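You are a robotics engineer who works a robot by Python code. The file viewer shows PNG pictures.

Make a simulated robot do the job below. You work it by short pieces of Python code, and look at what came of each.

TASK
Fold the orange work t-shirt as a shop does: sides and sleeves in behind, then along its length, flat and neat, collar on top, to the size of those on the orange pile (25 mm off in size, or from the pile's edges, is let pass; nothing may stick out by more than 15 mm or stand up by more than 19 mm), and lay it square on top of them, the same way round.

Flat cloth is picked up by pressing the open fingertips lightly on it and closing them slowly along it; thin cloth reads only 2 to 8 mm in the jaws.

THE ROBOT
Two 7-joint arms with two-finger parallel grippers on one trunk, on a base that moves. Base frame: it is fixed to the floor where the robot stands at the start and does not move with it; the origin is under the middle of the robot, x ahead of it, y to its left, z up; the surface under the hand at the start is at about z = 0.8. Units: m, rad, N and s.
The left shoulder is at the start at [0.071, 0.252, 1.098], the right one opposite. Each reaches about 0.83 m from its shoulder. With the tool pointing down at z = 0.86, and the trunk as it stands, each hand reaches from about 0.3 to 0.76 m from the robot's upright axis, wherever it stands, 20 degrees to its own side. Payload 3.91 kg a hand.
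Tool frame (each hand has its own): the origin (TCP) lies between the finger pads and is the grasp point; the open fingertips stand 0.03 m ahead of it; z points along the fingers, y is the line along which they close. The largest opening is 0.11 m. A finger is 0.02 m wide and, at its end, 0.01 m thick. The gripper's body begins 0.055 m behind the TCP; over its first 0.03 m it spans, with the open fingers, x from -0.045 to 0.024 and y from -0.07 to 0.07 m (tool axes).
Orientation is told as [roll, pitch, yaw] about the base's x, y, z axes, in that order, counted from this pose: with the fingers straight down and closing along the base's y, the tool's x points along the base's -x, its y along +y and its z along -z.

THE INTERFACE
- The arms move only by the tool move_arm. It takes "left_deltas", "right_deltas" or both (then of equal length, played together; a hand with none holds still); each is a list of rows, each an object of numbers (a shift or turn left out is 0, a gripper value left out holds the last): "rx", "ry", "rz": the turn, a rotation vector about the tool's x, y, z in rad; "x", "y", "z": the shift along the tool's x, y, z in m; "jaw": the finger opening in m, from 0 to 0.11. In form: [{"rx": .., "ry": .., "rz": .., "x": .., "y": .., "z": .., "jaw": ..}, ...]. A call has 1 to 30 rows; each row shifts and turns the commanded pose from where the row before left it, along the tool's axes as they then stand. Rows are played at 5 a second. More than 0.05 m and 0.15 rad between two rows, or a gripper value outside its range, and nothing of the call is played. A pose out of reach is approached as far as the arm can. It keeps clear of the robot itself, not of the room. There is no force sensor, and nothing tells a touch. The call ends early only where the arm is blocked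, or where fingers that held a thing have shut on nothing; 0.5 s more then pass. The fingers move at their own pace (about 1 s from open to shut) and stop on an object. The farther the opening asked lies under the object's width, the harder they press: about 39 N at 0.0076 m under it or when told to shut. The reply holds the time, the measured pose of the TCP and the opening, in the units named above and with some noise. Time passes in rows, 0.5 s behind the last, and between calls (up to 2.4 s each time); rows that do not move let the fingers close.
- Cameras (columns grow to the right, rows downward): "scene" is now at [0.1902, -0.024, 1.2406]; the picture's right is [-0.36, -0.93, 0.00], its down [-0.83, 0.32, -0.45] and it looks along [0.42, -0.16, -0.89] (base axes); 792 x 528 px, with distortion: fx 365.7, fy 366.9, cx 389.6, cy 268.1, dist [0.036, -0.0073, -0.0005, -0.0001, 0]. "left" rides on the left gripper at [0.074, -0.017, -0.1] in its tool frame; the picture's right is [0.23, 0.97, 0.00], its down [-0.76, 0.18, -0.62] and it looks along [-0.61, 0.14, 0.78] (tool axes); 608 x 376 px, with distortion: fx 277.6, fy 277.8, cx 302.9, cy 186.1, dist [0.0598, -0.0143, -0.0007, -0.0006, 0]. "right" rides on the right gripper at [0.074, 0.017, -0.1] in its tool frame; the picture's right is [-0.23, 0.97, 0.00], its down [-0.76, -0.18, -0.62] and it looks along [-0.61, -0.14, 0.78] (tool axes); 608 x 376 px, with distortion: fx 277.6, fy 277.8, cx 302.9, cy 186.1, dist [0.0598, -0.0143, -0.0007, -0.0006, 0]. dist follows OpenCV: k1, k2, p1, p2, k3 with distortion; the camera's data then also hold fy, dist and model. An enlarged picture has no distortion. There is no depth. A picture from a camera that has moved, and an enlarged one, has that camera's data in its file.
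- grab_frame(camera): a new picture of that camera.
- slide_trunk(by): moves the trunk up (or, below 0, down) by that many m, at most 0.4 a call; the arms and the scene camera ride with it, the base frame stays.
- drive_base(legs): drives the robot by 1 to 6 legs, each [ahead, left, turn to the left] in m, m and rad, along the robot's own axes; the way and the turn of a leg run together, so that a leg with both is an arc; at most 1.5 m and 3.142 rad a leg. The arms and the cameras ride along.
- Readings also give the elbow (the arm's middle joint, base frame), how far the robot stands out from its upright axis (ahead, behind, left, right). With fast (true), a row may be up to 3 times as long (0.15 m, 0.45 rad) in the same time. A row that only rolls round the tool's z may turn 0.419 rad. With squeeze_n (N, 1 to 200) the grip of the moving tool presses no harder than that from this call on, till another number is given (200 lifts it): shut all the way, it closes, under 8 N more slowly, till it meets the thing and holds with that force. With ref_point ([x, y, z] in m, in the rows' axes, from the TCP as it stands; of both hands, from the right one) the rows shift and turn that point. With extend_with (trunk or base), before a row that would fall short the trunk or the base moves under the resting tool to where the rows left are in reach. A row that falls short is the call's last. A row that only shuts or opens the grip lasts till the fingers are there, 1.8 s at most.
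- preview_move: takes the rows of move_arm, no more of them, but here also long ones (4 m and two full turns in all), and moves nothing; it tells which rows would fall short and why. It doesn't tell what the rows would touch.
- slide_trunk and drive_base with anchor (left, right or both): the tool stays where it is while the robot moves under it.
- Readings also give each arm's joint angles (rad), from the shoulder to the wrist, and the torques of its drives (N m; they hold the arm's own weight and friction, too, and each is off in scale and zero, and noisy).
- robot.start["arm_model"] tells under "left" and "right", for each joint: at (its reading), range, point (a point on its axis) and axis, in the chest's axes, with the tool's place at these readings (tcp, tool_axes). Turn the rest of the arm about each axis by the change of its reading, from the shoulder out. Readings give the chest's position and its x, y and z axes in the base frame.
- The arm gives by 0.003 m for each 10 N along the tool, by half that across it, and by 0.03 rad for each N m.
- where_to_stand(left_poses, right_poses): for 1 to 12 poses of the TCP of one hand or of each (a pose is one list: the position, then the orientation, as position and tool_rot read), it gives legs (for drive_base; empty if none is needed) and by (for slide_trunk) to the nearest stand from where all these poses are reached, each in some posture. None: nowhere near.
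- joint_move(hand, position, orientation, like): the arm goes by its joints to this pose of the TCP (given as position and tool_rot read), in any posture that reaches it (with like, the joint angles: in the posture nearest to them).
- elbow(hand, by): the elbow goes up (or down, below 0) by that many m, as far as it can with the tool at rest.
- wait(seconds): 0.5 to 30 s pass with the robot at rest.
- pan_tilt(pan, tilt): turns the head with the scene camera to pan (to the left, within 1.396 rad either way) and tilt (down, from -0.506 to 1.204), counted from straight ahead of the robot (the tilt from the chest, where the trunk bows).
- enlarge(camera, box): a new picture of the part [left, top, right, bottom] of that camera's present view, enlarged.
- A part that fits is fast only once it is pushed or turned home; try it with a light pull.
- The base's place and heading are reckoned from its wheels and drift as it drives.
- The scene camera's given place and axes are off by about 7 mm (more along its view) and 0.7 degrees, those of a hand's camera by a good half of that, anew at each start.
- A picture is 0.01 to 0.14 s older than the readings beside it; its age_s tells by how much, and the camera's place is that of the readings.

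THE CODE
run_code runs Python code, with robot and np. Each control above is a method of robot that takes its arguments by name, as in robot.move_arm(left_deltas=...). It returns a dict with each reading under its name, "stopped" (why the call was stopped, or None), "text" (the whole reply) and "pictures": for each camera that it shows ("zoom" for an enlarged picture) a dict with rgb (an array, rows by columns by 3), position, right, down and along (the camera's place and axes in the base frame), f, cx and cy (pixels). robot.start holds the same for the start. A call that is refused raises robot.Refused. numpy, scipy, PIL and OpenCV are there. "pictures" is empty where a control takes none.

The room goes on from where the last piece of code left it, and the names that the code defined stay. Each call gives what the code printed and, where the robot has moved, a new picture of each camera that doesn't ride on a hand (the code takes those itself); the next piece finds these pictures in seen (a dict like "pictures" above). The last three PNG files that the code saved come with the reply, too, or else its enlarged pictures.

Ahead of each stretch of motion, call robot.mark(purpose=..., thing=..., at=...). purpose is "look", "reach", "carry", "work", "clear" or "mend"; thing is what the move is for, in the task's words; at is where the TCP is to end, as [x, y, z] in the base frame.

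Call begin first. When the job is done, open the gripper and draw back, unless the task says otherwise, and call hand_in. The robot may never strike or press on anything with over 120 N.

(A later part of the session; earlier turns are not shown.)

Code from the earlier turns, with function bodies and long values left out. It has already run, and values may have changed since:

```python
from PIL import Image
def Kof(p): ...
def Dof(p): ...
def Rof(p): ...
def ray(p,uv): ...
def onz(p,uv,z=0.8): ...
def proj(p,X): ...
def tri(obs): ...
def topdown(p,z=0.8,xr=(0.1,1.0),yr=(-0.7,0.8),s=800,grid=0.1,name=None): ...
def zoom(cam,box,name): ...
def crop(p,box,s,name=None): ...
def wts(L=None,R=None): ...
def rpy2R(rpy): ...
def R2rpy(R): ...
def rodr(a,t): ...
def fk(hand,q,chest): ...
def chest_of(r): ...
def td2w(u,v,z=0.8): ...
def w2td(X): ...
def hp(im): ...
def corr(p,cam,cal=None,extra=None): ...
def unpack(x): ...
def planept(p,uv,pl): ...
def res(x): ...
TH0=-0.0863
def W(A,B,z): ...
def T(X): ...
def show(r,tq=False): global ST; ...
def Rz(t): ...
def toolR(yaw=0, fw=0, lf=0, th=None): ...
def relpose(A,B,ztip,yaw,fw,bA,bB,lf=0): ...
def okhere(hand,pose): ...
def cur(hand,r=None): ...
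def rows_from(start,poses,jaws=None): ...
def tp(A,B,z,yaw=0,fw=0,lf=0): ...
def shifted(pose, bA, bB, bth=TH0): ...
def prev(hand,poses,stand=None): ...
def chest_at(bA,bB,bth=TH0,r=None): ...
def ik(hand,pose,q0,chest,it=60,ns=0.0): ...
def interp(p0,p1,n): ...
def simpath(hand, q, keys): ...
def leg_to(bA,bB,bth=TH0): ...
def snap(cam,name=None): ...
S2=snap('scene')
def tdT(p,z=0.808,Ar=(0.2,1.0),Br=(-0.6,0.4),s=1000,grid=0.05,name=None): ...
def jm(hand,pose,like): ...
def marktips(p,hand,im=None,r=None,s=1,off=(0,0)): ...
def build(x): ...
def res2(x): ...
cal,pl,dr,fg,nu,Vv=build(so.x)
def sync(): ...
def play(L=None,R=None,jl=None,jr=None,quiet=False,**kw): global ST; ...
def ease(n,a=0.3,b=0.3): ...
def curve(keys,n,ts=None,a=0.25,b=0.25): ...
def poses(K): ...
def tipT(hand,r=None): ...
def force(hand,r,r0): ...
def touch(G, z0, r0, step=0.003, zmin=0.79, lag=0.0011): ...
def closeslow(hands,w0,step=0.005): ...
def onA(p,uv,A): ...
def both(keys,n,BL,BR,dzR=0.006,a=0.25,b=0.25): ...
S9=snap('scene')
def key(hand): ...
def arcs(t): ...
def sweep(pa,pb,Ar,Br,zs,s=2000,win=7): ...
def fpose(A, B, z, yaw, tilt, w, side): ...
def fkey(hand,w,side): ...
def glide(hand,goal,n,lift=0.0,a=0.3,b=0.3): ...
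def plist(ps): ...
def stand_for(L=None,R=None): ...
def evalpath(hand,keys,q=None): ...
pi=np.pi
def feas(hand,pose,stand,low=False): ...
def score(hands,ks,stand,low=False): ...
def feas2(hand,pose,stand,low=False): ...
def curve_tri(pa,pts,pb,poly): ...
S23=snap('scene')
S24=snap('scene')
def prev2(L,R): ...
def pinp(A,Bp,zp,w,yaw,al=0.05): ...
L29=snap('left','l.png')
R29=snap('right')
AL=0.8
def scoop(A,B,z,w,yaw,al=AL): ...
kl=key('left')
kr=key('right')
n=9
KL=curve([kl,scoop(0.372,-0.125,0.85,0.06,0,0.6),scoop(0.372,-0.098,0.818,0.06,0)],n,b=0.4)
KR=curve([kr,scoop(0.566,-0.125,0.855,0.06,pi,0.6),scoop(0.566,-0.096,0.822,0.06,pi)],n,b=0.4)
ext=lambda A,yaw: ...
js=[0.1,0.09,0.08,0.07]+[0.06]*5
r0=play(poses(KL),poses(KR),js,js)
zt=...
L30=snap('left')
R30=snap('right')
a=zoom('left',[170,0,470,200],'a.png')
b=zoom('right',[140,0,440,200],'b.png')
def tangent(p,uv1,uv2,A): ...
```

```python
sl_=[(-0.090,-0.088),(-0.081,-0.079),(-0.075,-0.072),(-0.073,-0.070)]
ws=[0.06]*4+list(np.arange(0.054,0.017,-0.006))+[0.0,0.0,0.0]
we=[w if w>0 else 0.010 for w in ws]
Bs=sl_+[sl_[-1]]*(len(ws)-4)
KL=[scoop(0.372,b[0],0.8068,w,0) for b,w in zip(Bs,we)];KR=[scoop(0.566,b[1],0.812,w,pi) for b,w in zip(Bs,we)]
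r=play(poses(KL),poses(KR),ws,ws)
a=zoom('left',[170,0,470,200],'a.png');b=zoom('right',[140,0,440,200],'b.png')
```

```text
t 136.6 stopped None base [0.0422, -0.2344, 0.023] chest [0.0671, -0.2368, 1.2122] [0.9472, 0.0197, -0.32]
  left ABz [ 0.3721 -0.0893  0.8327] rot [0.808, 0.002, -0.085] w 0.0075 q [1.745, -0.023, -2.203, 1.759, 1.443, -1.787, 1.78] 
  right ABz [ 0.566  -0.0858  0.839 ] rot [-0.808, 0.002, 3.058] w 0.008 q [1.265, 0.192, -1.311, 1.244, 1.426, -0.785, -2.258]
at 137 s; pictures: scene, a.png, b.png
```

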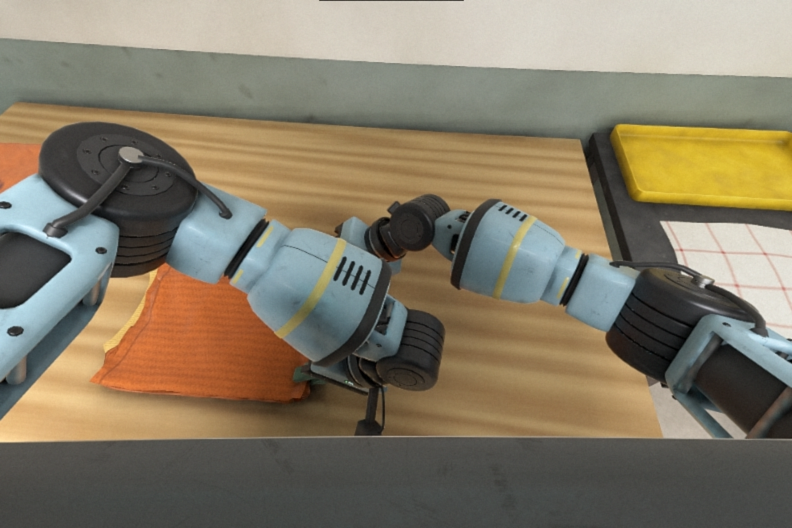

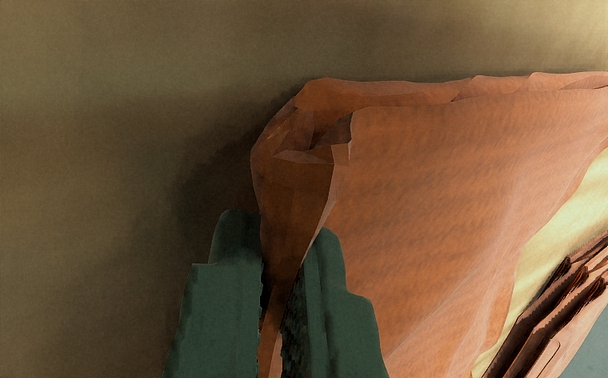

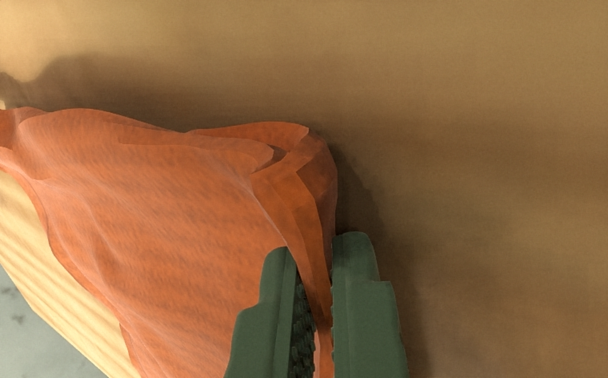

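```python
def hline(p,uv): o=T(p['position']);d=T(ray(p,uv));return o[:2],d[:2]/np.linalg.norm(d[:2])
obsl=[hline(Vv['Zp'],(313,35)),hline(corr(S24,'scene'),(40,98)),hline(corr(S23,'scene'),(40,98)),hline(Vv['PR'],(311,30))]
for o,d in obsl:print(np.round(o,2),np.round(d,3),[(A,round(o[1]+d[1]/d[0]*(A-o[0]),2)) for A in(1.1,1.3,1.5)])
# back wall: colour line seen from two stands
pa,pb=corr(S2,'scene'),corr(S9,'scene')
for A in(1.05,1.2,1.35,1.5,1.7):print(A,np.round(onA(pa,(400,89),A)[2],3),np.round(onA(pb,(400,43),A)[2],3))
ks=[(0.42,1.21),(0.46,1.14),(0.6,1.035),(0.755,0.882)]
for st_ in[(0.18,0.49,0.55),(0.18,0.49,0.7),(0.18,0.42,0.35),(0.18,0.35,0.2),(0.16,0.35,0.35)]:
    print(st_)
    for (B,z),lf in zip(ks,(-0.0,-0.1,-0.3,-0.5)):
        print('   ',B,[feas2(hn,tp(A,B,z,yaw,fw,lf),st_) for hn,A,yaw,fw in[('left',0.556,0,0.0),('right',0.75,pi,0.1)]])
```

```text
[0.19 0.06] [0.614 0.789] [(1.1, np.float64(1.23)), (1.3, np.float64(1.49)), (1.5, np.float64(1.74))]
[0.22 0.12] [0.624 0.781] [(1.1, np.float64(1.22)), (1.3, np.float64(1.47)), (1.5, np.float64(1.72))]
[0.22 0.12] [0.624 0.781] [(1.1, np.float64(1.22)), (1.3, np.float64(1.47)), (1.5, np.float64(1.72))]
[0.14 0.05] [0.634 0.773] [(1.1, np.float64(1.23)), (1.3, np.float64(1.47)), (1.5, np.float64(1.71))]
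1.05 0.93 0.942
1.2 0.842 0.871
1.35 0.753 0.801
1.5 0.664 0.73
1.7 0.546 0.636
(0.18, 0.49, 0.55)
    0.42 ['-0.09 [ 2.5 -0.4 -1.4  0.9  2.1 -1.7  1. ]', '0.07 [ 2.4  1.  -1.5  1.8  1.8 -1.9 -1.8]']
    0.46 ['0.02 [ 2.2 -0.4 -1.3  1.3  1.8 -1.7  1.2]', '0.15 [ 2.3  0.9 -1.6  1.8  1.7 -1.9 -1.7]']
    0.6 ['0.52 [ 1.9  0.1 -1.5  1.7  1.8 -1.4  1. ]', '0.20 [ 2.1  0.4 -1.7  1.4  1.6 -1.8 -1.7]']
    0.755 ['0.79 [ 1.6  0.5 -1.6  1.5  1.8 -1.2  0.4]', '-0.04 [ 1.7 -0.3 -1.4  0.2  1.  -1.7 -2.1]']
(0.18, 0.49, 0.7)
    0.42 ['-0.15 [ 2.7 -0.4 -1.5  0.9  2.3 -1.7  0.9]', '-0.00 [ 2.5  1.3 -1.6  1.9  1.8 -2.  -1.8]']
    0.46 ['-0.07 [ 2.3 -0.4 -1.4  1.2  2.  -1.6  1. ]', '0.09 [ 2.3  1.2 -1.6  1.9  1.7 -1.9 -1.7]']
    0.6 ['0.34 [ 1.9 -0.1 -1.5  1.5  1.8 -1.5  0.9]', '0.18 [ 2.1  0.7 -1.7  1.6  1.6 -1.8 -1.6]']
    0.755 ['0.64 [ 1.6  0.2 -1.5  1.3  1.8 -1.3  0.3]', '-0.01 [ 1.7 -0.2 -1.6  0.1  1.2 -1.8 -2.1]']
(0.18, 0.42, 0.35)
    0.42 ['0.19 [ 2.3 -0.2 -1.3  1.4  2.  -1.8  1.3]', '0.15 [ 2.3  0.5 -1.5  1.4  1.8 -1.9 -1.9]']
    0.46 ['0.35 [ 2.2  0.  -1.4  1.6  1.9 -1.7  1.3]', '0.20 [ 2.2  0.4 -1.6  1.4  1.7 -1.8 -1.8]']
    0.6 ['0.61 [ 1.9  0.5 -1.5  1.9  1.8 -1.4  1. ]', '0.18 [ 2.  -0.2 -1.7  0.6  1.6 -1.8 -2. ]']
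    0.755 ['0.83 [ 1.6  0.9 -1.6  1.6  1.9 -1.2  0.3]', '-0.21 [ 1.7 -0.4 -1.6  0.1  1.2 -1.7 -2. ]']
(0.18, 0.35, 0.2)
    0.42 ['0.20 [ 2.3  0.2 -1.4  1.6  2.  -1.8  1.3]', '0.18 [ 2.3  0.1 -1.5  1.   1.7 -1.8 -2. ]']
    0.46 ['0.35 [ 2.2  0.4 -1.4  1.9  1.9 -1.7  1.3]', '0.22 [ 2.2 -0.1 -1.6  0.9  1.7 -1.8 -2. ]']
    0.6 ['0.48 [ 1.9  0.9 -1.5  2.   1.8 -1.4  0.9]', '-0.16 [ 2.  -0.3 -1.6  0.4  1.4 -1.8 -2.1]']
    0.755 ['0.82 [ 1.6  1.2 -1.6  1.6  2.  -1.2  0.1]', '-0.37 [ 1.7 -0.4 -1.5  0.2  1.  -1.7 -2. ]']
(0.16, 0.35, 0.35)
    0.42 ['0.18 [ 2.3  0.  -1.4  1.4  2.  -1.8  1.2]', '0.17 [ 2.3  0.3 -1.5  1.1  1.7 -1.8 -2. ]']
    0.46 ['0.34 [ 2.1  0.2 -1.4  1.6  1.9 -1.7  1.1]', '0.21 [ 2.2  0.2 -1.6  1.   1.7 -1.8 -1.9]']
    0.6 ['0.57 [ 1.9  0.7 -1.5  1.8  1.8 -1.4  0.8]', '-0.06 [ 2.  -0.3 -1.6  0.5  1.4 -1.8 -2.1]']
    0.755 ['0.72 [ 1.6  0.9 -1.5  1.4  1.9 -1.3  0.1]', '-0.28 [ 1.7 -0.4 -1.4  0.1  1.  -1.7 -1.9]']
at 137 s; pictures: none, as the robot has not moved
```

```python
def feas3(hand,pose,stand):
    ch=chest_at(stand[0],stand[1],TH0+stand[2]);q,err,mg,pts=ik(hand,pose,[1.7,0.2,-1.6,1.2,1.5,-1.5,0.5 if hand=='left' else -1.8],ch,it=60)
    return f'e{err*1000:.0f} m{mg.min():.2f} j4 {q[3]:.2f} j2 {q[1]:.2f} j6 {q[5]:.2f} elb{np.round(T(pts[3]),2)}'
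for st_ in[(0.18,0.49,0.6),(0.18,0.49,0.75),(0.18,0.49,0.87),(0.2,0.5,0.6),(0.2,0.5,0.75)]:
    print(st_,'L',feas3('left',tp(0.556,0.757,0.88,0,0,-0.5),st_),'| mid',feas3('left',tp(0.556,0.6,1.035,0,0,-0.3),st_))
    for fw,lf in((0.1,-0.5),(0.2,-0.5),(0.1,-0.35),(0.2,-0.35)):print('     R',fw,lf,feas3('right',tp(0.75,0.757,0.885,pi,fw,lf),st_))
```

```text
(0.18, 0.49, 0.6) L e0 m0.69 j4 1.46 j2 0.39 j6 -1.32 elb[0.27 0.97 1.1 ] | mid e0 m0.45 j4 1.62 j2 0.04 j6 -1.52 elb[0.36 0.9  1.19]
     R 0.1 -0.5 e37 m0.00 j4 0.03 j2 -0.37 j6 -1.73 elb[0.52 0.59 1.14]
     R 0.2 -0.5 e25 m0.00 j4 0.03 j2 -0.39 j6 -1.68 elb[0.51 0.59 1.14]
     R 0.1 -0.35 e12 m0.00 j4 0.03 j2 -0.34 j6 -1.62 elb[0.53 0.59 1.14]
     R 0.2 -0.35 e0 m0.16 j4 0.31 j2 -0.24 j6 -1.61 elb[0.56 0.57 1.15]
(0.18, 0.49, 0.75) L e0 m0.56 j4 1.25 j2 0.16 j6 -1.38 elb[0.26 0.93 1.1 ] | mid e0 m0.27 j4 1.47 j2 -0.14 j6 -1.54 elb[0.33 0.87 1.19]
     R 0.1 -0.5 e0 m0.15 j4 0.19 j2 -0.16 j6 -1.75 elb[0.56 0.61 1.14]
     R 0.2 -0.5 e0 m0.26 j4 0.57 j2 -0.01 j6 -1.75 elb[0.6  0.58 1.15]
     R 0.1 -0.35 e0 m0.33 j4 0.76 j2 0.14 j6 -1.68 elb[0.64 0.54 1.16]
     R 0.2 -0.35 e0 m0.35 j4 0.89 j2 0.17 j6 -1.66 elb[0.65 0.54 1.16]
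(0.18, 0.49, 0.87) L e0 m0.38 j4 1.07 j2 -0.02 j6 -1.42 elb[0.25 0.9  1.1 ] | mid e0 m0.12 j4 1.34 j2 -0.28 j6 -1.55 elb[0.31 0.84 1.19]
     R 0.1 -0.5 e0 m0.22 j4 0.80 j2 0.25 j6 -1.79 elb[0.65 0.57 1.15]
     R 0.2 -0.5 e0 m0.23 j4 0.91 j2 0.27 j6 -1.77 elb[0.66 0.57 1.16]
     R 0.1 -0.35 e0 m0.32 j4 1.04 j2 0.39 j6 -1.69 elb[0.68 0.53 1.16]
     R 0.2 -0.35 e0 m0.33 j4 1.12 j2 0.40 j6 -1.67 elb[0.69 0.53 1.16]
(0.2, 0.5, 0.6) L e0 m0.71 j4 1.56 j2 0.43 j6 -1.30 elb[0.28 0.99 1.09] | mid e0 m0.46 j4 1.71 j2 0.06 j6 -1.51 elb[0.38 0.91 1.19]
     R 0.1 -0.5 e19 m0.00 j4 0.03 j2 -0.38 j6 -1.74 elb[0.53 0.6  1.14]
     R 0.2 -0.5 e10 m0.00 j4 0.03 j2 -0.40 j6 -1.69 elb[0.53 0.6  1.13]
     R 0.1 -0.35 e0 m0.26 j4 0.50 j2 -0.14 j6 -1.67 elb[0.6  0.56 1.15]
     R 0.2 -0.35 e0 m0.32 j4 0.69 j2 -0.08 j6 -1.65 elb[0.62 0.54 1.15]
(0.2, 0.5, 0.75) L e0 m0.62 j4 1.38 j2 0.22 j6 -1.36 elb[0.26 0.96 1.09] | mid e0 m0.29 j4 1.56 j2 -0.11 j6 -1.53 elb[0.35 0.89 1.19]
     R 0.1 -0.5 e0 m0.22 j4 0.67 j2 0.05 j6 -1.79 elb[0.64 0.58 1.15]
     R 0.2 -0.5 e0 m0.23 j4 0.80 j2 0.08 j6 -1.77 elb[0.65 0.57 1.15]
     R 0.1 -0.35 e0 m0.32 j4 0.95 j2 0.21 j6 -1.69 elb[0.67 0.54 1.16]
     R 0.2 -0.35 e0 m0.33 j4 1.04 j2 0.22 j6 -1.68 elb[0.68 0.53 1.16]
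at 137 s; pictures: none, as the robot has not moved
```

```python
robot.mark(purpose="carry",thing="folded orange work t-shirt, onto the orange pile",at=list(tp(0.556,0.757,0.88,0,0,-0.5)[0]))
n=16
k0,k1=KL[-1],KR[-1];print(k0,k1)
KL2=curve([k0,[0.375,-0.062,0.88,0,0,0.74],[0.395,-0.07,1.04,0,0,0.5],[0.425,-0.125,1.225,0,0,0.2]],n,a=0.3,b=0.35)
KR2=KL2.copy();KR2[:,0]+=np.linspace(0.1945,0.196,n);KR2[:,1]+=0.003;KR2[:,2]+=0.005;KR2[:,3]=pi
tx=prev2(poses(KL2),poses(KR2));print(tx)
```

```text
[0.372, np.float64(-0.06951646645326418), np.float64(0.8103867804544975), 0, 0, 0.8] [0.566, np.float64(-0.06651646645326417), np.float64(0.8155867804544976), 3.141592653589793, 0, 0.8]
every row is in reach
at 137 s; pictures: scene
```

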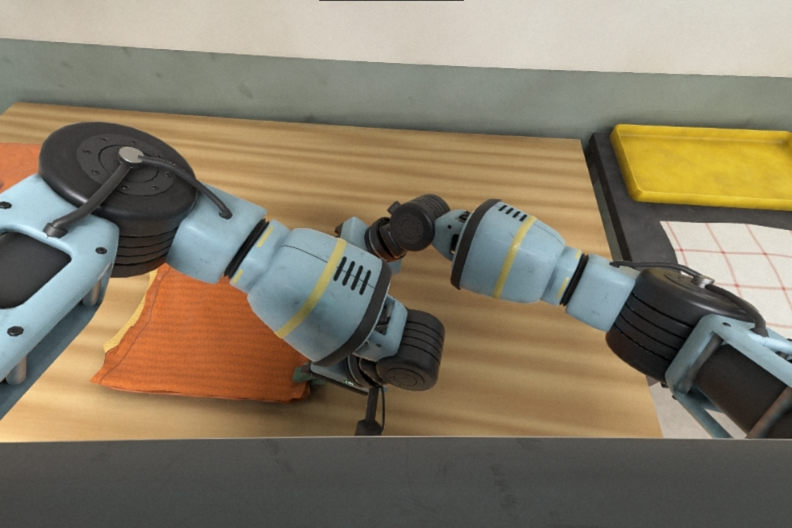

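```python
r=play(poses(KL2),poses(KR2))
S31=snap('scene');L31=snap('left','l.png');R31=snap('right','r.png')
```

```text
t 143.0 stopped None base [0.0422, -0.2344, 0.023] chest [0.0682, -0.2369, 1.2106] [0.9457, 0.0196, -0.3243]
  left ABz [ 0.4243 -0.1288  1.2544] rot [0.202, -0.003, -0.087] w 0.007 q [2.559, 0.314, -1.599, 1.744, 2.164, -1.833, 1.326] 
  right ABz [ 0.6197 -0.1265  1.2599] rot [-0.204, -0.002, 3.058] w 0.0073 q [2.225, -0.145, -1.216, 0.634, 1.649, -1.841, -2.168]
at 143 s; pictures: scene, l.png, r.png
```

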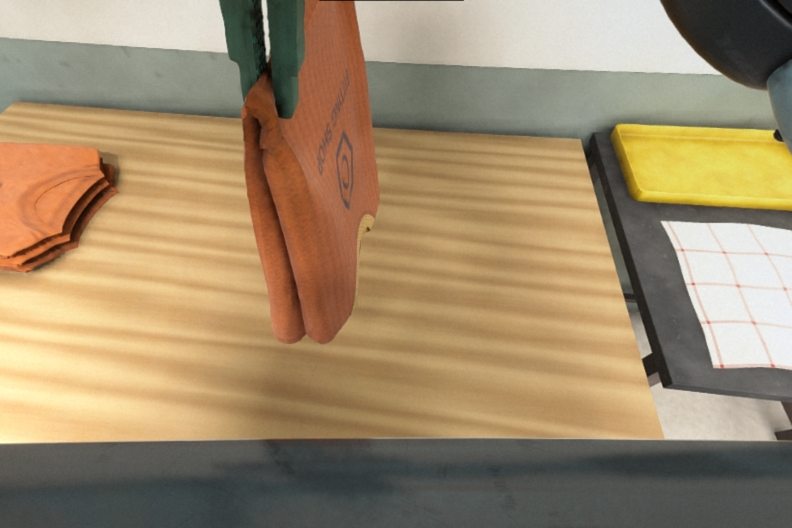

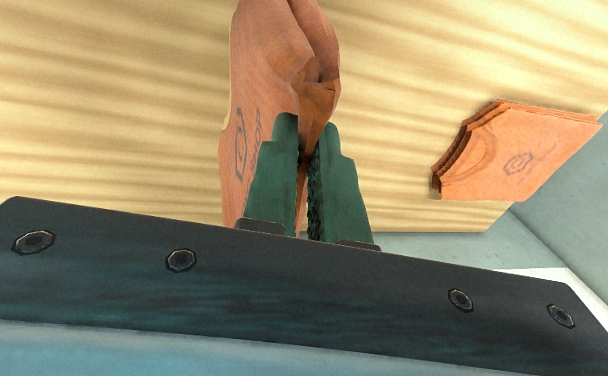

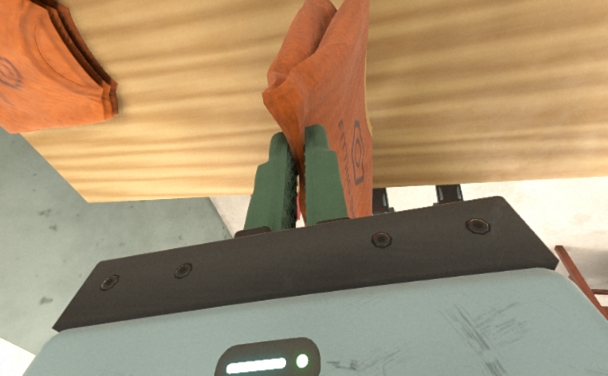

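```python
bx,by,bh=ST['robot x, y, heading'];b0=T([bx,by,0]);print(b0)
r=robot.drive_base(legs=[leg_to(0.185,b0[1]+0.515,bh)]);show(r);sync()
S32=snap('scene');L32=snap('left','l.png');R32=snap('right','r.png')
for B,lf in((0.6,-0.3),(0.7,-0.4),(0.757,-0.4),(0.757,-0.5)):
    print(B,lf,stand_for([tp(0.556,B,0.88,0,0,lf)],[tp(0.75,B,0.885,pi,0.1,lf)]))
for B in(0.7,0.8,0.85,0.9,0.95):print('R',B,stand_for(None,[tp(0.75,B,0.9,pi)]))
```

```text
[ 0.06224657 -0.22989033  0.        ]
t 149.3 stopped None base [0.2121, 0.2665, 0.015] chest [0.2354, 0.2702, 1.2107] [0.9458, 0.0157, -0.3244]
  left ABz [0.548  0.3897 1.254 ] rot [0.203, -0.005, -0.091] w 0.007 q [2.559, 0.314, -1.599, 1.745, 2.164, -1.831, 1.326] 
  right ABz [0.743  0.3918 1.2594] rot [-0.197, -0.002, 3.054] w 0.0073 q [2.225, -0.148, -1.218, 0.627, 1.648, -1.845, -2.171] 
0.6 -0.3 None
0.7 -0.4 None
0.757 -0.4 None
0.757 -0.5 None
R 0.7 None
R 0.8 None
R 0.85 None
R 0.9 None
R 0.95 None
at 150 s; pictures: scene, l.png, r.png
```

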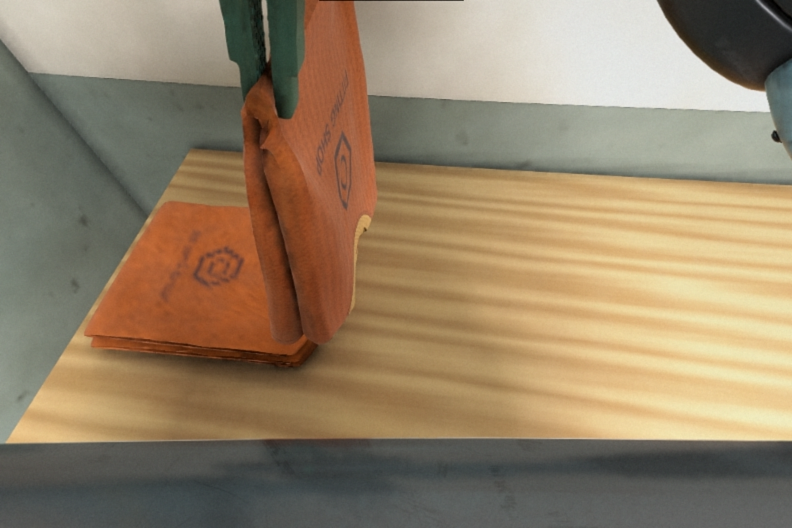

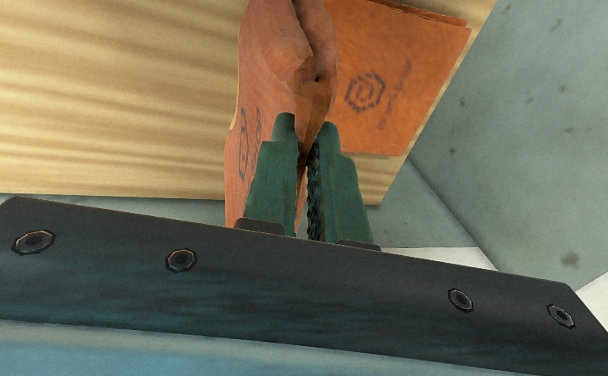

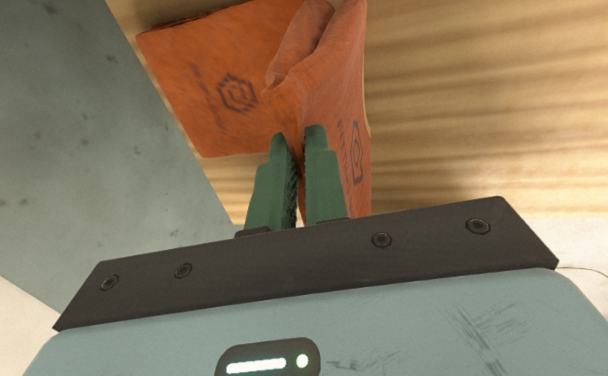

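```python
for A in(0.55,0.65,0.75):
    print('R',A,[(B,stand_for(None,[tp(A,B,0.9,pi)])) for B in(0.4,0.5,0.6,0.7,0.8)])
for A in(0.3,0.55,0.75,0.85):
    print('L',A,[(B,stand_for([tp(A,B,0.95,0)])) for B in(0.7,0.9,1.0,1.1,1.2)])
print(ST['stands out'])
```

```text
R 0.55 [(0.4, ([0.188, 0.284], 0.1, 0.0, 0)), (0.5, ([0.181, 0.358], 0.1, 0.0, 1)), (0.6, ([0.173, 0.433], 0.1, 0.0, 1)), (0.7, ([0.173, 0.433], 0.36, 0.0, 2)), (0.8, None)]
R 0.65 [(0.4, ([0.181, 0.358], 0.1, 0.0, 1)), (0.5, ([0.181, 0.358], 0.36, 0.0, 2)), (0.6, ([0.173, 0.433], 0.36, 0.0, 2)), (0.7, ([0.173, 0.433], 0.36, 0.0, 2)), (0.8, None)]
R 0.75 [(0.4, ([0.181, 0.358], 0.36, 0.0, 2)), (0.5, ([0.173, 0.433], 0.36, 0.0, 2)), (0.6, ([0.173, 0.433], 0.36, 0.0, 2)), (0.7, None), (0.8, None)]
L 0.3 [(0.7, ([0.121, 0.202], 0.1, 0.0, 1)), (0.9, ([0.188, 0.284], 0.1, 0.0, 0)), (1.0, ([0.188, 0.284], 0.1, 0.0, 0)), (1.1, ([0.181, 0.358], 0.1, 0.0, 1)), (1.2, ([0.173, 0.433], 0.1, 0.0, 1))]
L 0.55 [(0.7, ([0.188, 0.284], 0.1, 0.0, 0)), (0.9, ([0.188, 0.284], 0.1, 0.0, 0)), (1.0, ([0.173, 0.433], 0.1, 0.0, 1)), (1.1, ([0.173, 0.433], -0.16, 0.0, 2)), (1.2, ([0.173, 0.433], -0.16, 0.0, 2))]
L 0.75 [(0.7, ([0.188, 0.284], -0.16, 0.0, 1)), (0.9, ([0.173, 0.433], -0.42, 0.0, 2)), (1.0, ([0.173, 0.433], -0.42, 0.0, 2)), (1.1, None), (1.2, None)]
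L 0.85 [(0.7, ([0.181, 0.358], -0.42, 0.0, 2)), (0.9, ([0.173, 0.433], -0.42, 0.0, 2)), (1.0, None), (1.1, None), (1.2, None)]
[0.66, 0.28, 0.39, 0.31]
at 151 s; pictures: scene
```

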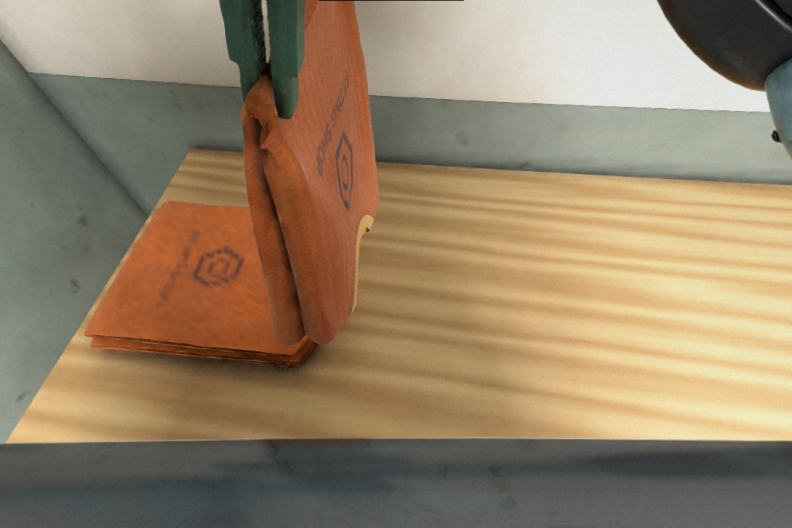

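```python
S32=snap('scene');L32=snap('left');R32=snap('right')
za=zoom('scene',[60,170,360,380],'a.png');zb=zoom('left',[300,0,520,180],'b.png');zc=zoom('right',[110,0,330,180],'c.png')
cs,cl,cr=corr(S32,'scene'),corr(L32,'left'),corr(R32,'right')
for n,o in[('near fold',[(cs,(84,336)),(cl,(471,30)),(cr,(203,157))]),('far fold',[(cs,(166,202)),(cl,(400,154)),(cr,(136,37))]),('logo',[(cs,(218,266)),(cl,(365,92)),(cr,(237,95))])]:
    X,e=tri(o);print(n,np.round(T(X),3),e)
print('old logo',np.round(T(tri([(Vv['Zp'],(378,201)),(Vv['Zc'],(450,244))])[0]),3))
```

```text
near fold [0.518 0.775 0.853] [array([ 1.1, -1.6]), array([ 3.2, -1.6]), array([ 1.1, -0.9])]
far fold [0.78  0.767 0.861] [array([ 0.4, -0.2]), array([2.3, 0.6]), array([ 2.7, -0.9])]
logo [0.651 0.622 0.859] [array([ 0.5, -0. ]), array([2.5, 0.7]), array([ 2. , -0.7])]
old logo [0.645 0.612 0.859]
at 151 s; pictures: a.png, b.png, c.png
```

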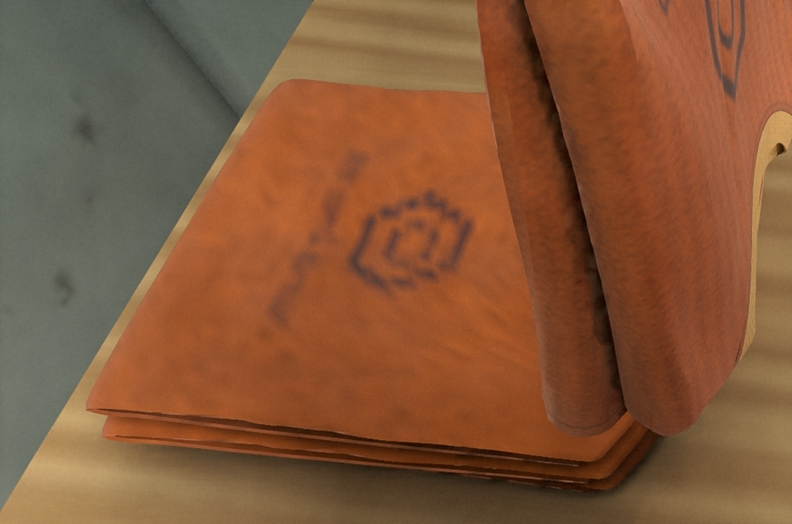

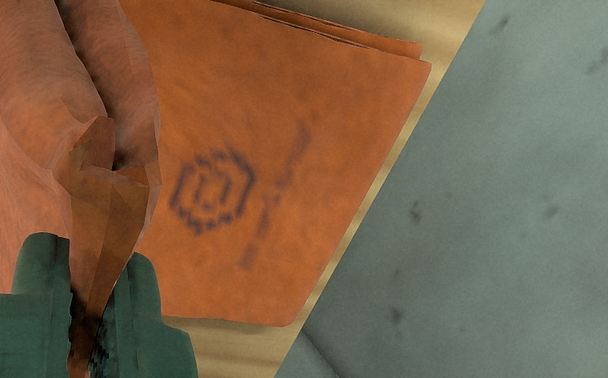

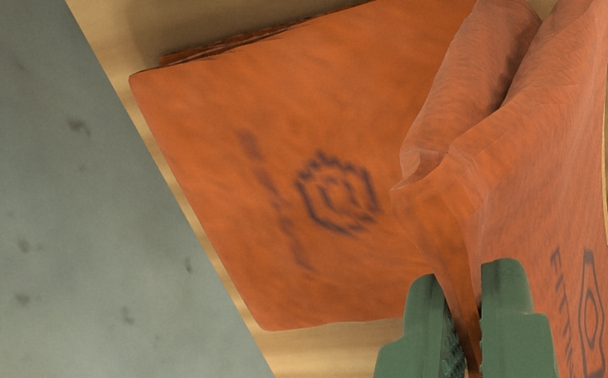

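```python
ims=[tdT(corr(p,c),z=0.856,Ar=(0.47,0.83),Br=(0.42,0.82),s=1100,grid=0.05) for p,c in((za,'scene'),(L32,'left'),(zc,'right'))]
Image.fromarray(np.hstack(ims)).save('a.png')
# how the bundle hangs
cs=corr(za,'scene')
for n,uv in[('hem low near',(580,435)),('shoulder low near',(665,435))]:print(n,np.round(onA(cs,uv,0.505),3))
print('collar far tip',np.round(onA(corr(S32,'scene'),(368,229),0.73),3),'near tip',np.round(onA(corr(S32,'scene'),(353,309),0.57),3))
```

```text
hem low near [0.505 0.453 0.919]
shoulder low near [0.505 0.407 0.931]
collar far tip [0.73  0.381 0.888] near tip [0.57  0.379 0.906]
at 151 s; pictures: a.png
```

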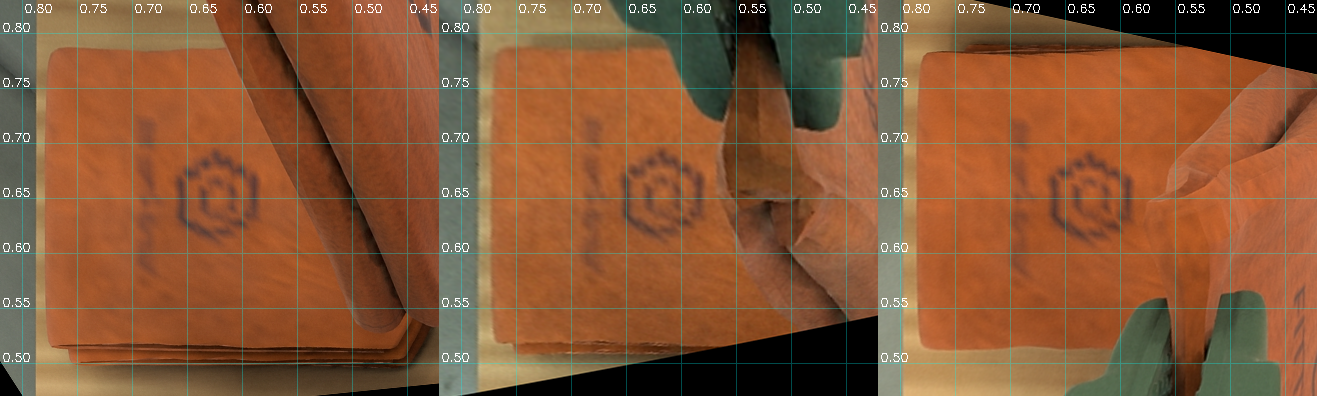

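```python
r=robot.drive_base(legs=[leg_to(0.172,0.415,TH0+0.35)],anchor='both');show(r);sync()
bx,by,bh=ST['robot x, y, heading'];print(T([bx,by,0]),bh-TH0)
for A in(0.45,0.55,0.65,0.75):
    print('R',A,[(B,stand_for(None,[tp(A,B,0.9,pi)])) for B in(0.7,0.75,0.8,0.85,0.9)])
for B,lf in((0.76,0),(0.76,-0.2),(0.76,-0.4)):
    print(B,lf,stand_for([tp(0.556,B,0.88,0,0,lf)],[tp(0.75,B,0.885,pi,0.15,lf)]))
```

```text
t 153.5 stopped None base [0.2128, 0.3523, 0.179] chest [0.2351, 0.3565, 1.2108] [0.9314, 0.166, -0.3238]
  left ABz [0.5472 0.3889 1.2539] rot [0.21, -0.009, -0.084] w 0.007 q [2.546, -0.099, -1.555, 1.384, 2.136, -1.831, 1.237] 
  right ABz [0.7425 0.3908 1.2593] rot [-0.202, -0.003, 3.059] w 0.0073 q [2.126, 0.379, -1.157, 1.22, 1.7, -1.92, -1.948] 
[0.18164229 0.36933076 0.        ] 0.2653
R 0.45 [(0.7, ([0.182, 0.369], 0.53, 0.0, 1)), (0.75, None), (0.8, None), (0.85, None), (0.9, None)]
R 0.55 [(0.7, ([0.182, 0.369], 0.53, 0.0, 1)), (0.75, None), (0.8, None), (0.85, None), (0.9, None)]
R 0.65 [(0.7, None), (0.75, None), (0.8, None), (0.85, None), (0.9, None)]
R 0.75 [(0.7, None), (0.75, None), (0.8, None), (0.85, None), (0.9, None)]
0.76 0 None
0.76 -0.2 None
0.76 -0.4 None
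at 154 s; pictures: scene
```

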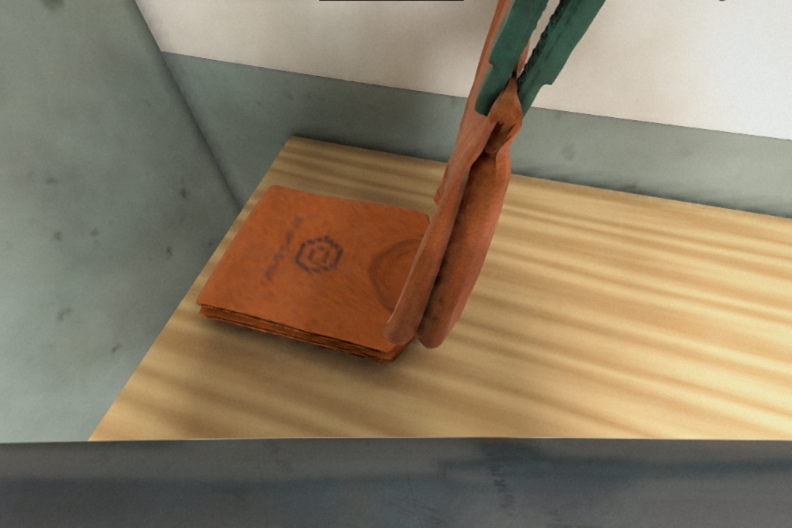

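```python
print(ST['text'])
```

```text
time: 153.5
left_position: [0.5787, 0.3403, 1.2539]
left_tool_rot: [0.21, -0.009, -0.084]
left_width: 0.007
left_joint angles: [2.546, -0.099, -1.555, 1.384, 2.136, -1.831, 1.237]
left_joint torques: [16.41, 4.03, 3.99, -3.26, 0.13, -0.29, 0.15]
left_elbow: [0.4792, 0.5919, 1.402]
right_position: [0.7734, 0.3253, 1.2593]
right_tool_rot: [-0.202, -0.003, 3.059]
right_width: 0.0073
right_joint angles: [2.126, 0.379, -1.157, 1.22, 1.7, -1.92, -1.948]
right_joint torques: [25.57, -1.49, 5.6, -0.36, -0.17, 0.33, -0.03]
right_elbow: [0.6191, 0.0699, 1.287]
trunk travel left (down, up): [-0.46, 0.054]
robot x, y, heading: [0.2128, 0.3523, 0.179]
stands out: [0.64, 0.28, 0.31, 0.43]
chest position: [0.2351, 0.3565, 1.2108]
chest axes: [[0.9314, 0.166, -0.3238], [-0.1755, 0.9845, 0.0], [0.3188, 0.0568, 0.9461]]
head pan, tilt: [-0.002, 0.998]
cut short: leg 1
at 154 s; pictures: none, as the robot has not moved
```

```python
def stand_raw(L=None,R=None):
    s=stand_for(L,R);return None if s is None else (tuple(s[0]),s[1],s[2])
seen_=set()
for hand in 'LR':
    for A in(0.2,0.35,0.5,0.65,0.8):
        for B in((0.9,1.05,1.15,1.25) if hand=='L' else (0.5,0.6,0.7,0.8)):
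            s=stand_raw([tp(A,B,1.0,0)],None) if hand=='L' else stand_raw(None,[tp(A,B,1.0,pi)])
            seen_.add(s)
print(seen_)
```

```text
{None, ((0.201, 0.297), 0.27, 0.0), ((0.024, 0.093), 1.31, -0.1), ((0.182, 0.369), 0.53, 0.0), ((0.182, 0.369), 0.0, 0.0), ((0.182, 0.369), -0.26, 0.0), ((0.024, 0.093), 1.31, 0.0), ((0.182, 0.369), 0.27, 0.0)}
at 154 s; pictures: scene
```

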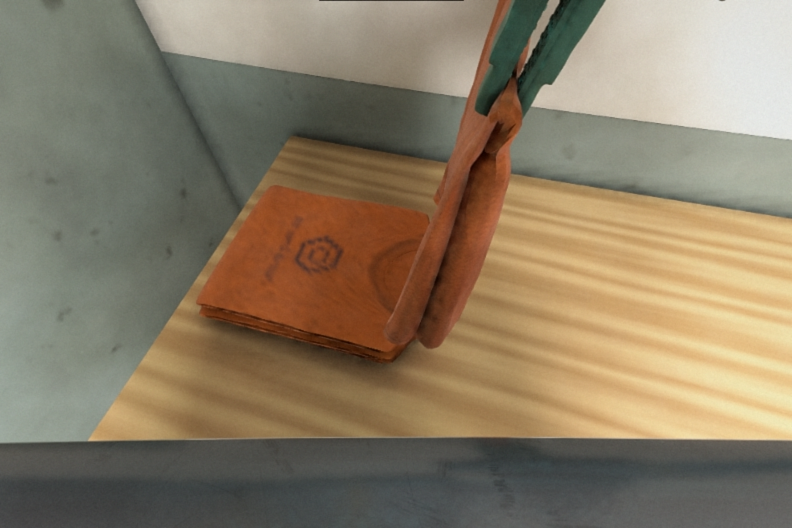

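```python
sf=(0.176,0.487,0.53)
for fw,lf in((0.1,0),(0.2,0),(0.2,-0.1),(0.25,-0.15),(0.3,-0.2)):print('R',fw,lf,feas3('right',tp(0.75,0.762,0.885,pi,fw,lf),sf))
for B,z in((0.5,1.095),(0.53,1.072),(0.56,1.05)):
    print(B,'now R',feas3('right',tp(0.75,B,z,pi,0.1,-0.05),(0.182,0.369,0.265)),'\n    then R',feas3('right',tp(0.75,B,z,pi,0.1,-0.05),sf),'L',feas3('left',tp(0.555,B,z,0,0,-0.05),sf))
kl=key('left');print(np.round(kl,3),np.round(key('right'),3))
n=13
KL=curve([kl,[0.555,0.396,1.178,0,0,0.15],[0.556,0.425,1.143,0,0,0.1],[0.556,0.535,1.07,0,0,-0.05]],n,a=0.3,b=0.3)
KR=KL.copy();KR[:,0]+=0.1955;KR[:,1]+=0.002;KR[:,2]+=0.005;KR[:,3]=pi;KR[:,4]=np.linspace(0.01,0.12,n)
print(prev2(poses(KL),poses(KR)))
```

```text
R 0.1 0 e0 m0.40 j4 0.73 j2 -0.00 j6 -1.40 elb[0.61 0.48 1.15]
R 0.2 0 e0 m0.44 j4 0.86 j2 0.04 j6 -1.37 elb[0.61 0.47 1.15]
R 0.2 -0.1 e0 m0.33 j4 0.67 j2 -0.08 j6 -1.44 elb[0.59 0.5  1.15]
R 0.25 -0.15 e0 m0.28 j4 0.64 j2 -0.12 j6 -1.46 elb[0.58 0.51 1.15]
R 0.3 -0.2 e0 m0.24 j4 0.60 j2 -0.16 j6 -1.48 elb[0.57 0.52 1.15]
0.5 now R e0 m0.26 j4 1.02 j2 0.05 j6 -1.74 elb[0.6  0.23 1.26] 
    then R e0 m0.20 j4 1.73 j2 0.83 j6 -1.81 elb[0.66 0.22 1.25] L e0 m0.12 j4 1.40 j2 -0.28 j6 -1.72 elb[0.41 0.78 1.25]
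0.53 now R e0 m0.30 j4 0.89 j2 -0.05 j6 -1.71 elb[0.59 0.27 1.25] 
    then R e0 m0.24 j4 1.69 j2 0.76 j6 -1.76 elb[0.67 0.24 1.24] L e0 m0.21 j4 1.48 j2 -0.19 j6 -1.70 elb[0.41 0.81 1.24]
0.56 now R e0 m0.22 j4 0.70 j2 -0.18 j6 -1.67 elb[0.57 0.31 1.24] 
    then R e0 m0.29 j4 1.62 j2 0.68 j6 -1.72 elb[0.67 0.27 1.23] L e0 m0.29 j4 1.55 j2 -0.11 j6 -1.67 elb[0.4  0.83 1.22]
[0.547 0.395 1.225 0.004 0.008 0.21 ] [ 0.742  0.397  1.23  -3.139 -0.004  0.202]
every row is in reach
at 154 s; pictures: scene
```

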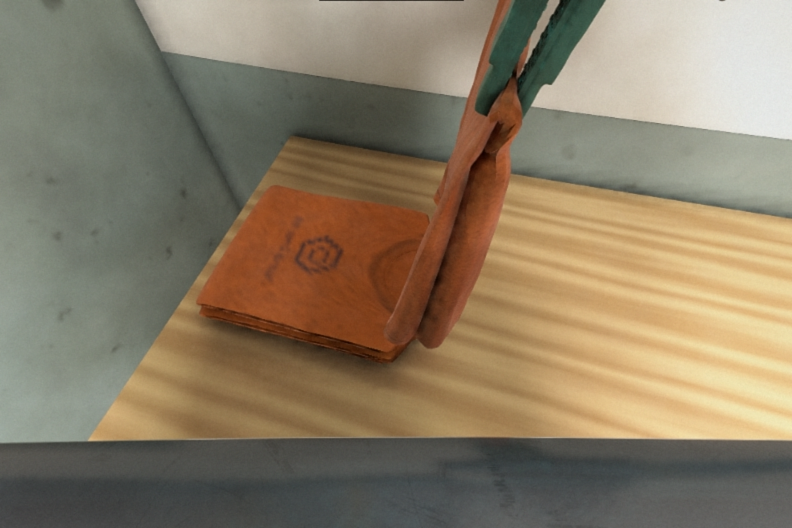

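```python
S33=snap('scene');L33=snap('left','l.png');R33=snap('right','r.png');za=zoom('scene',[330,130,560,380],'a.png')
cs=corr(S33,'scene')
for A in(0.51,0.52,0.53):print('hem near',np.round(onA(cs,(399,343),A),3),'shoulder',np.round(onA(cs,(431,347),A),3))
for A in(0.77,0.785):print('hem far',np.round(onA(cs,(436,202),A),3))
print('pile logo',np.round(T(onz(cs,(318,255),0.859)),3),'near fold',np.round(T(onz(cs,(196,304),0.853)),3))
```

```text
hem near [0.51  0.448 0.91 ] shoulder [0.51  0.406 0.923]
hem near [0.52  0.45  0.885] shoulder [0.52  0.406 0.898]
hem near [0.53  0.452 0.859] shoulder [0.53  0.406 0.874]
hem far [0.77  0.449 0.909]
hem far [0.785 0.45  0.893]
pile logo [0.648 0.624 0.859] near fold [0.515 0.776 0.853]
at 154 s; pictures: l.png, r.png, a.png
```

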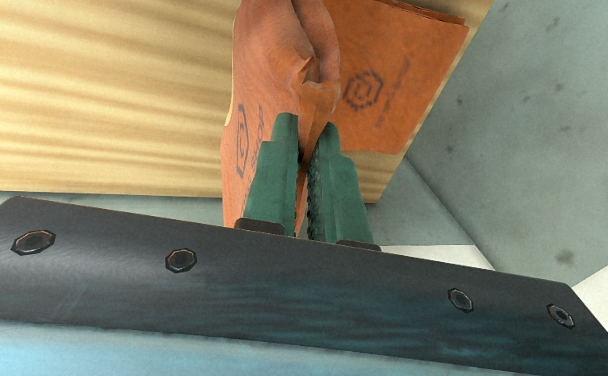

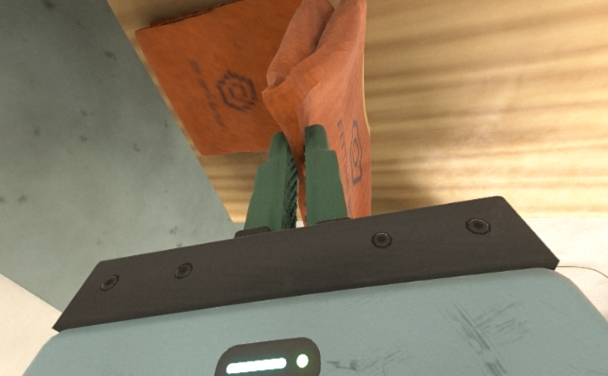

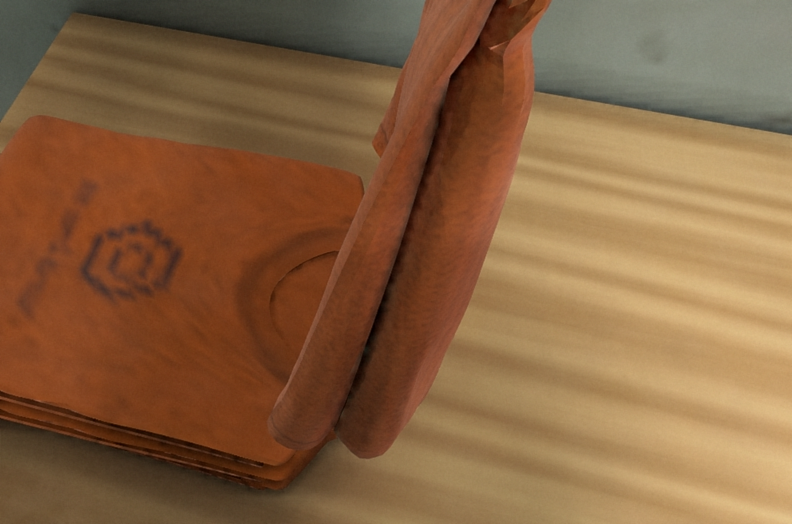

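```python
n=20
KL=curve([kl,[0.553,0.357,1.185,0,0,0.17],[0.555,0.362,1.152,0,0,0.14],[0.556,0.44,1.136,0,0,0.06],[0.556,0.545,1.075,0,0,-0.05]],n,a=0.15,b=0.2)
KR=KL.copy();KR[:,0]+=0.1955;KR[:,1]+=0.002;KR[:,2]+=0.005;KR[:,3]=pi;KR[:,4]=np.linspace(0.01,0.12,n)
tx=prev2(poses(KL),poses(KR));print(tx)
if tx.startswith('every'):
    r=play(poses(KL),poses(KR))
    S34=snap('scene');L34=snap('left','l.png');R34=snap('right','r.png')
```

```text
every row is in reach
t 159.0 stopped None base [0.2128, 0.3523, 0.179] chest [0.2356, 0.3564, 1.2103] [0.931, 0.1658, -0.3251]
  left ABz [0.5567 0.5457 1.1053] rot [-0.047, -0.002, -0.086] w 0.007 q [2.15, 0.489, -1.578, 1.923, 1.833, -1.555, 1.176] 
  right ABz [0.7477 0.5484 1.11  ] rot [0.045, 0.124, 3.058] w 0.007 q [2.047, -0.117, -1.497, 0.796, 1.503, -1.707, -1.976]
at 159 s; pictures: scene, l.png, r.png
```

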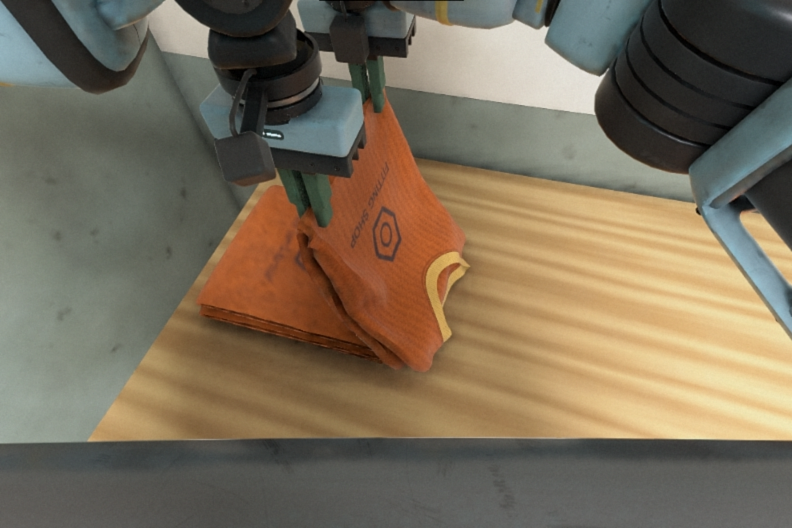

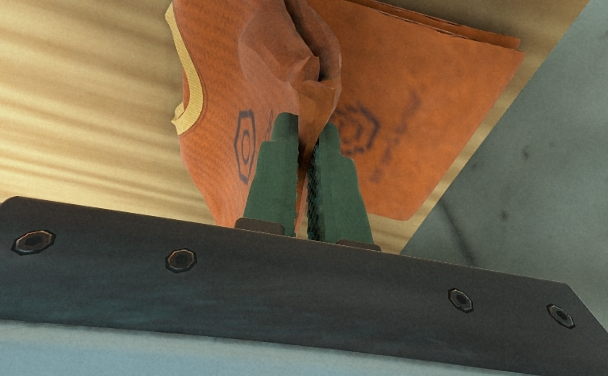

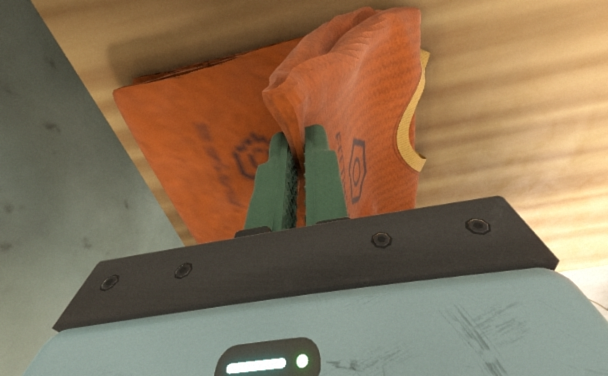

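```python
za=zoom('scene',[270,190,520,400],'a.png')
r=robot.drive_base(legs=[leg_to(0.172,0.483,TH0+0.52)],anchor='both');show(r);sync();print(r['text'].splitlines()[-1])
bx,by,bh=ST['robot x, y, heading'];print(T([bx,by,0]),bh-TH0)
S35=snap('scene');L35=snap('left','l.png');R35=snap('right','r.png')
```

```text
t 165.4 stopped None base [0.2137, 0.4656, 0.425] chest [0.2329, 0.4759, 1.2115] [0.8629, 0.3895, -0.3219]
  left ABz [0.556  0.5436 1.1053] rot [-0.047, 0.0, -0.091] w 0.007 q [2.136, -0.126, -1.539, 1.497, 1.826, -1.548, 1.114] 
  right ABz [0.7477 0.5442 1.1091] rot [0.045, 0.122, 3.053] w 0.007 q [2.039, 0.681, -1.496, 1.616, 1.559, -1.758, -1.698] 
head pan, tilt: [-0.002, 0.998]
[0.17277329 0.48228668 0.        ] 0.5113
at 166 s; pictures: scene, a.png, l.png, r.png
```

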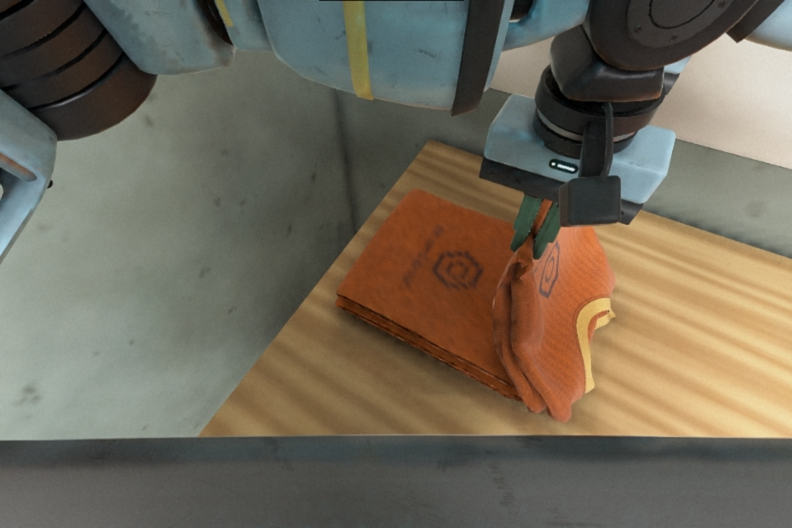

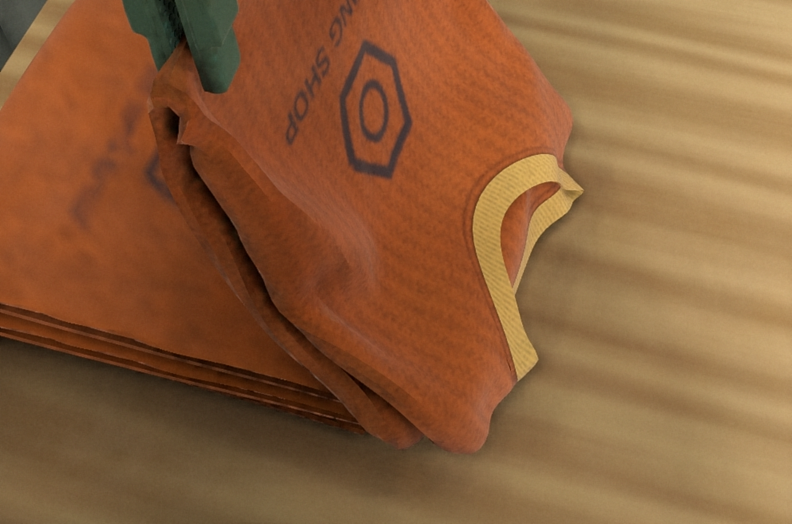

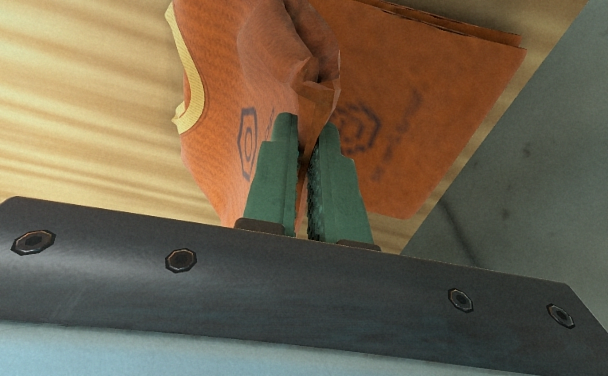

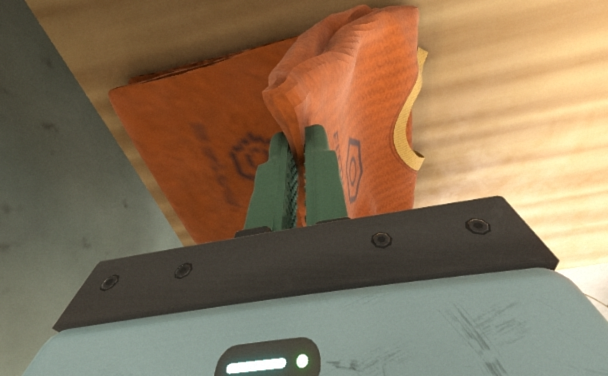

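```python
cs,cl,cr=corr(S35,'scene'),corr(L35,'left'),corr(R35,'right')
for n,o in[('near fold',[(cs,(335,293)),(cl,(526.5,49))]),('far fold',[(cs,(415,189)),(cl,(408,218)),(cr,(108,94))]),('collar near',[(cs,(594,389)),(cl,(165,15)),(cr,(425,159))]),('collar far',[(cs,(616,317)),(cl,(171,121)),(cr,(429,54))])]:
    X,e=tri(o);print(n,np.round(T(X),3),e)
ims=[tdT(corr(p,c),z=0.856,Ar=(0.45,0.85),Br=(0.36,0.82),s=900,grid=0.05) for p,c in((S35,'scene'),(L35,'left'),(R35,'right'))]
Image.fromarray(np.hstack(ims)).save('a.png')
```

```text
near fold [0.519 0.783 0.837] [array([0.9, 2.4]), array([2. , 3.2])]
far fold [0.782 0.772 0.856] [array([0.1, 0.1]), array([3.5, 2.2]), array([ 5.3, -1.6])]
collar near [0.577 0.379 0.828] [array([ 0.7, -1. ]), array([ 4.1, -1. ]), array([ 2.6, -0.3])]
collar far [0.724 0.366 0.808] [array([ 1. , -0.5]), array([ 2.9, -0.5]), array([ 2.4, -0.4])]
at 166 s; pictures: a.png
```

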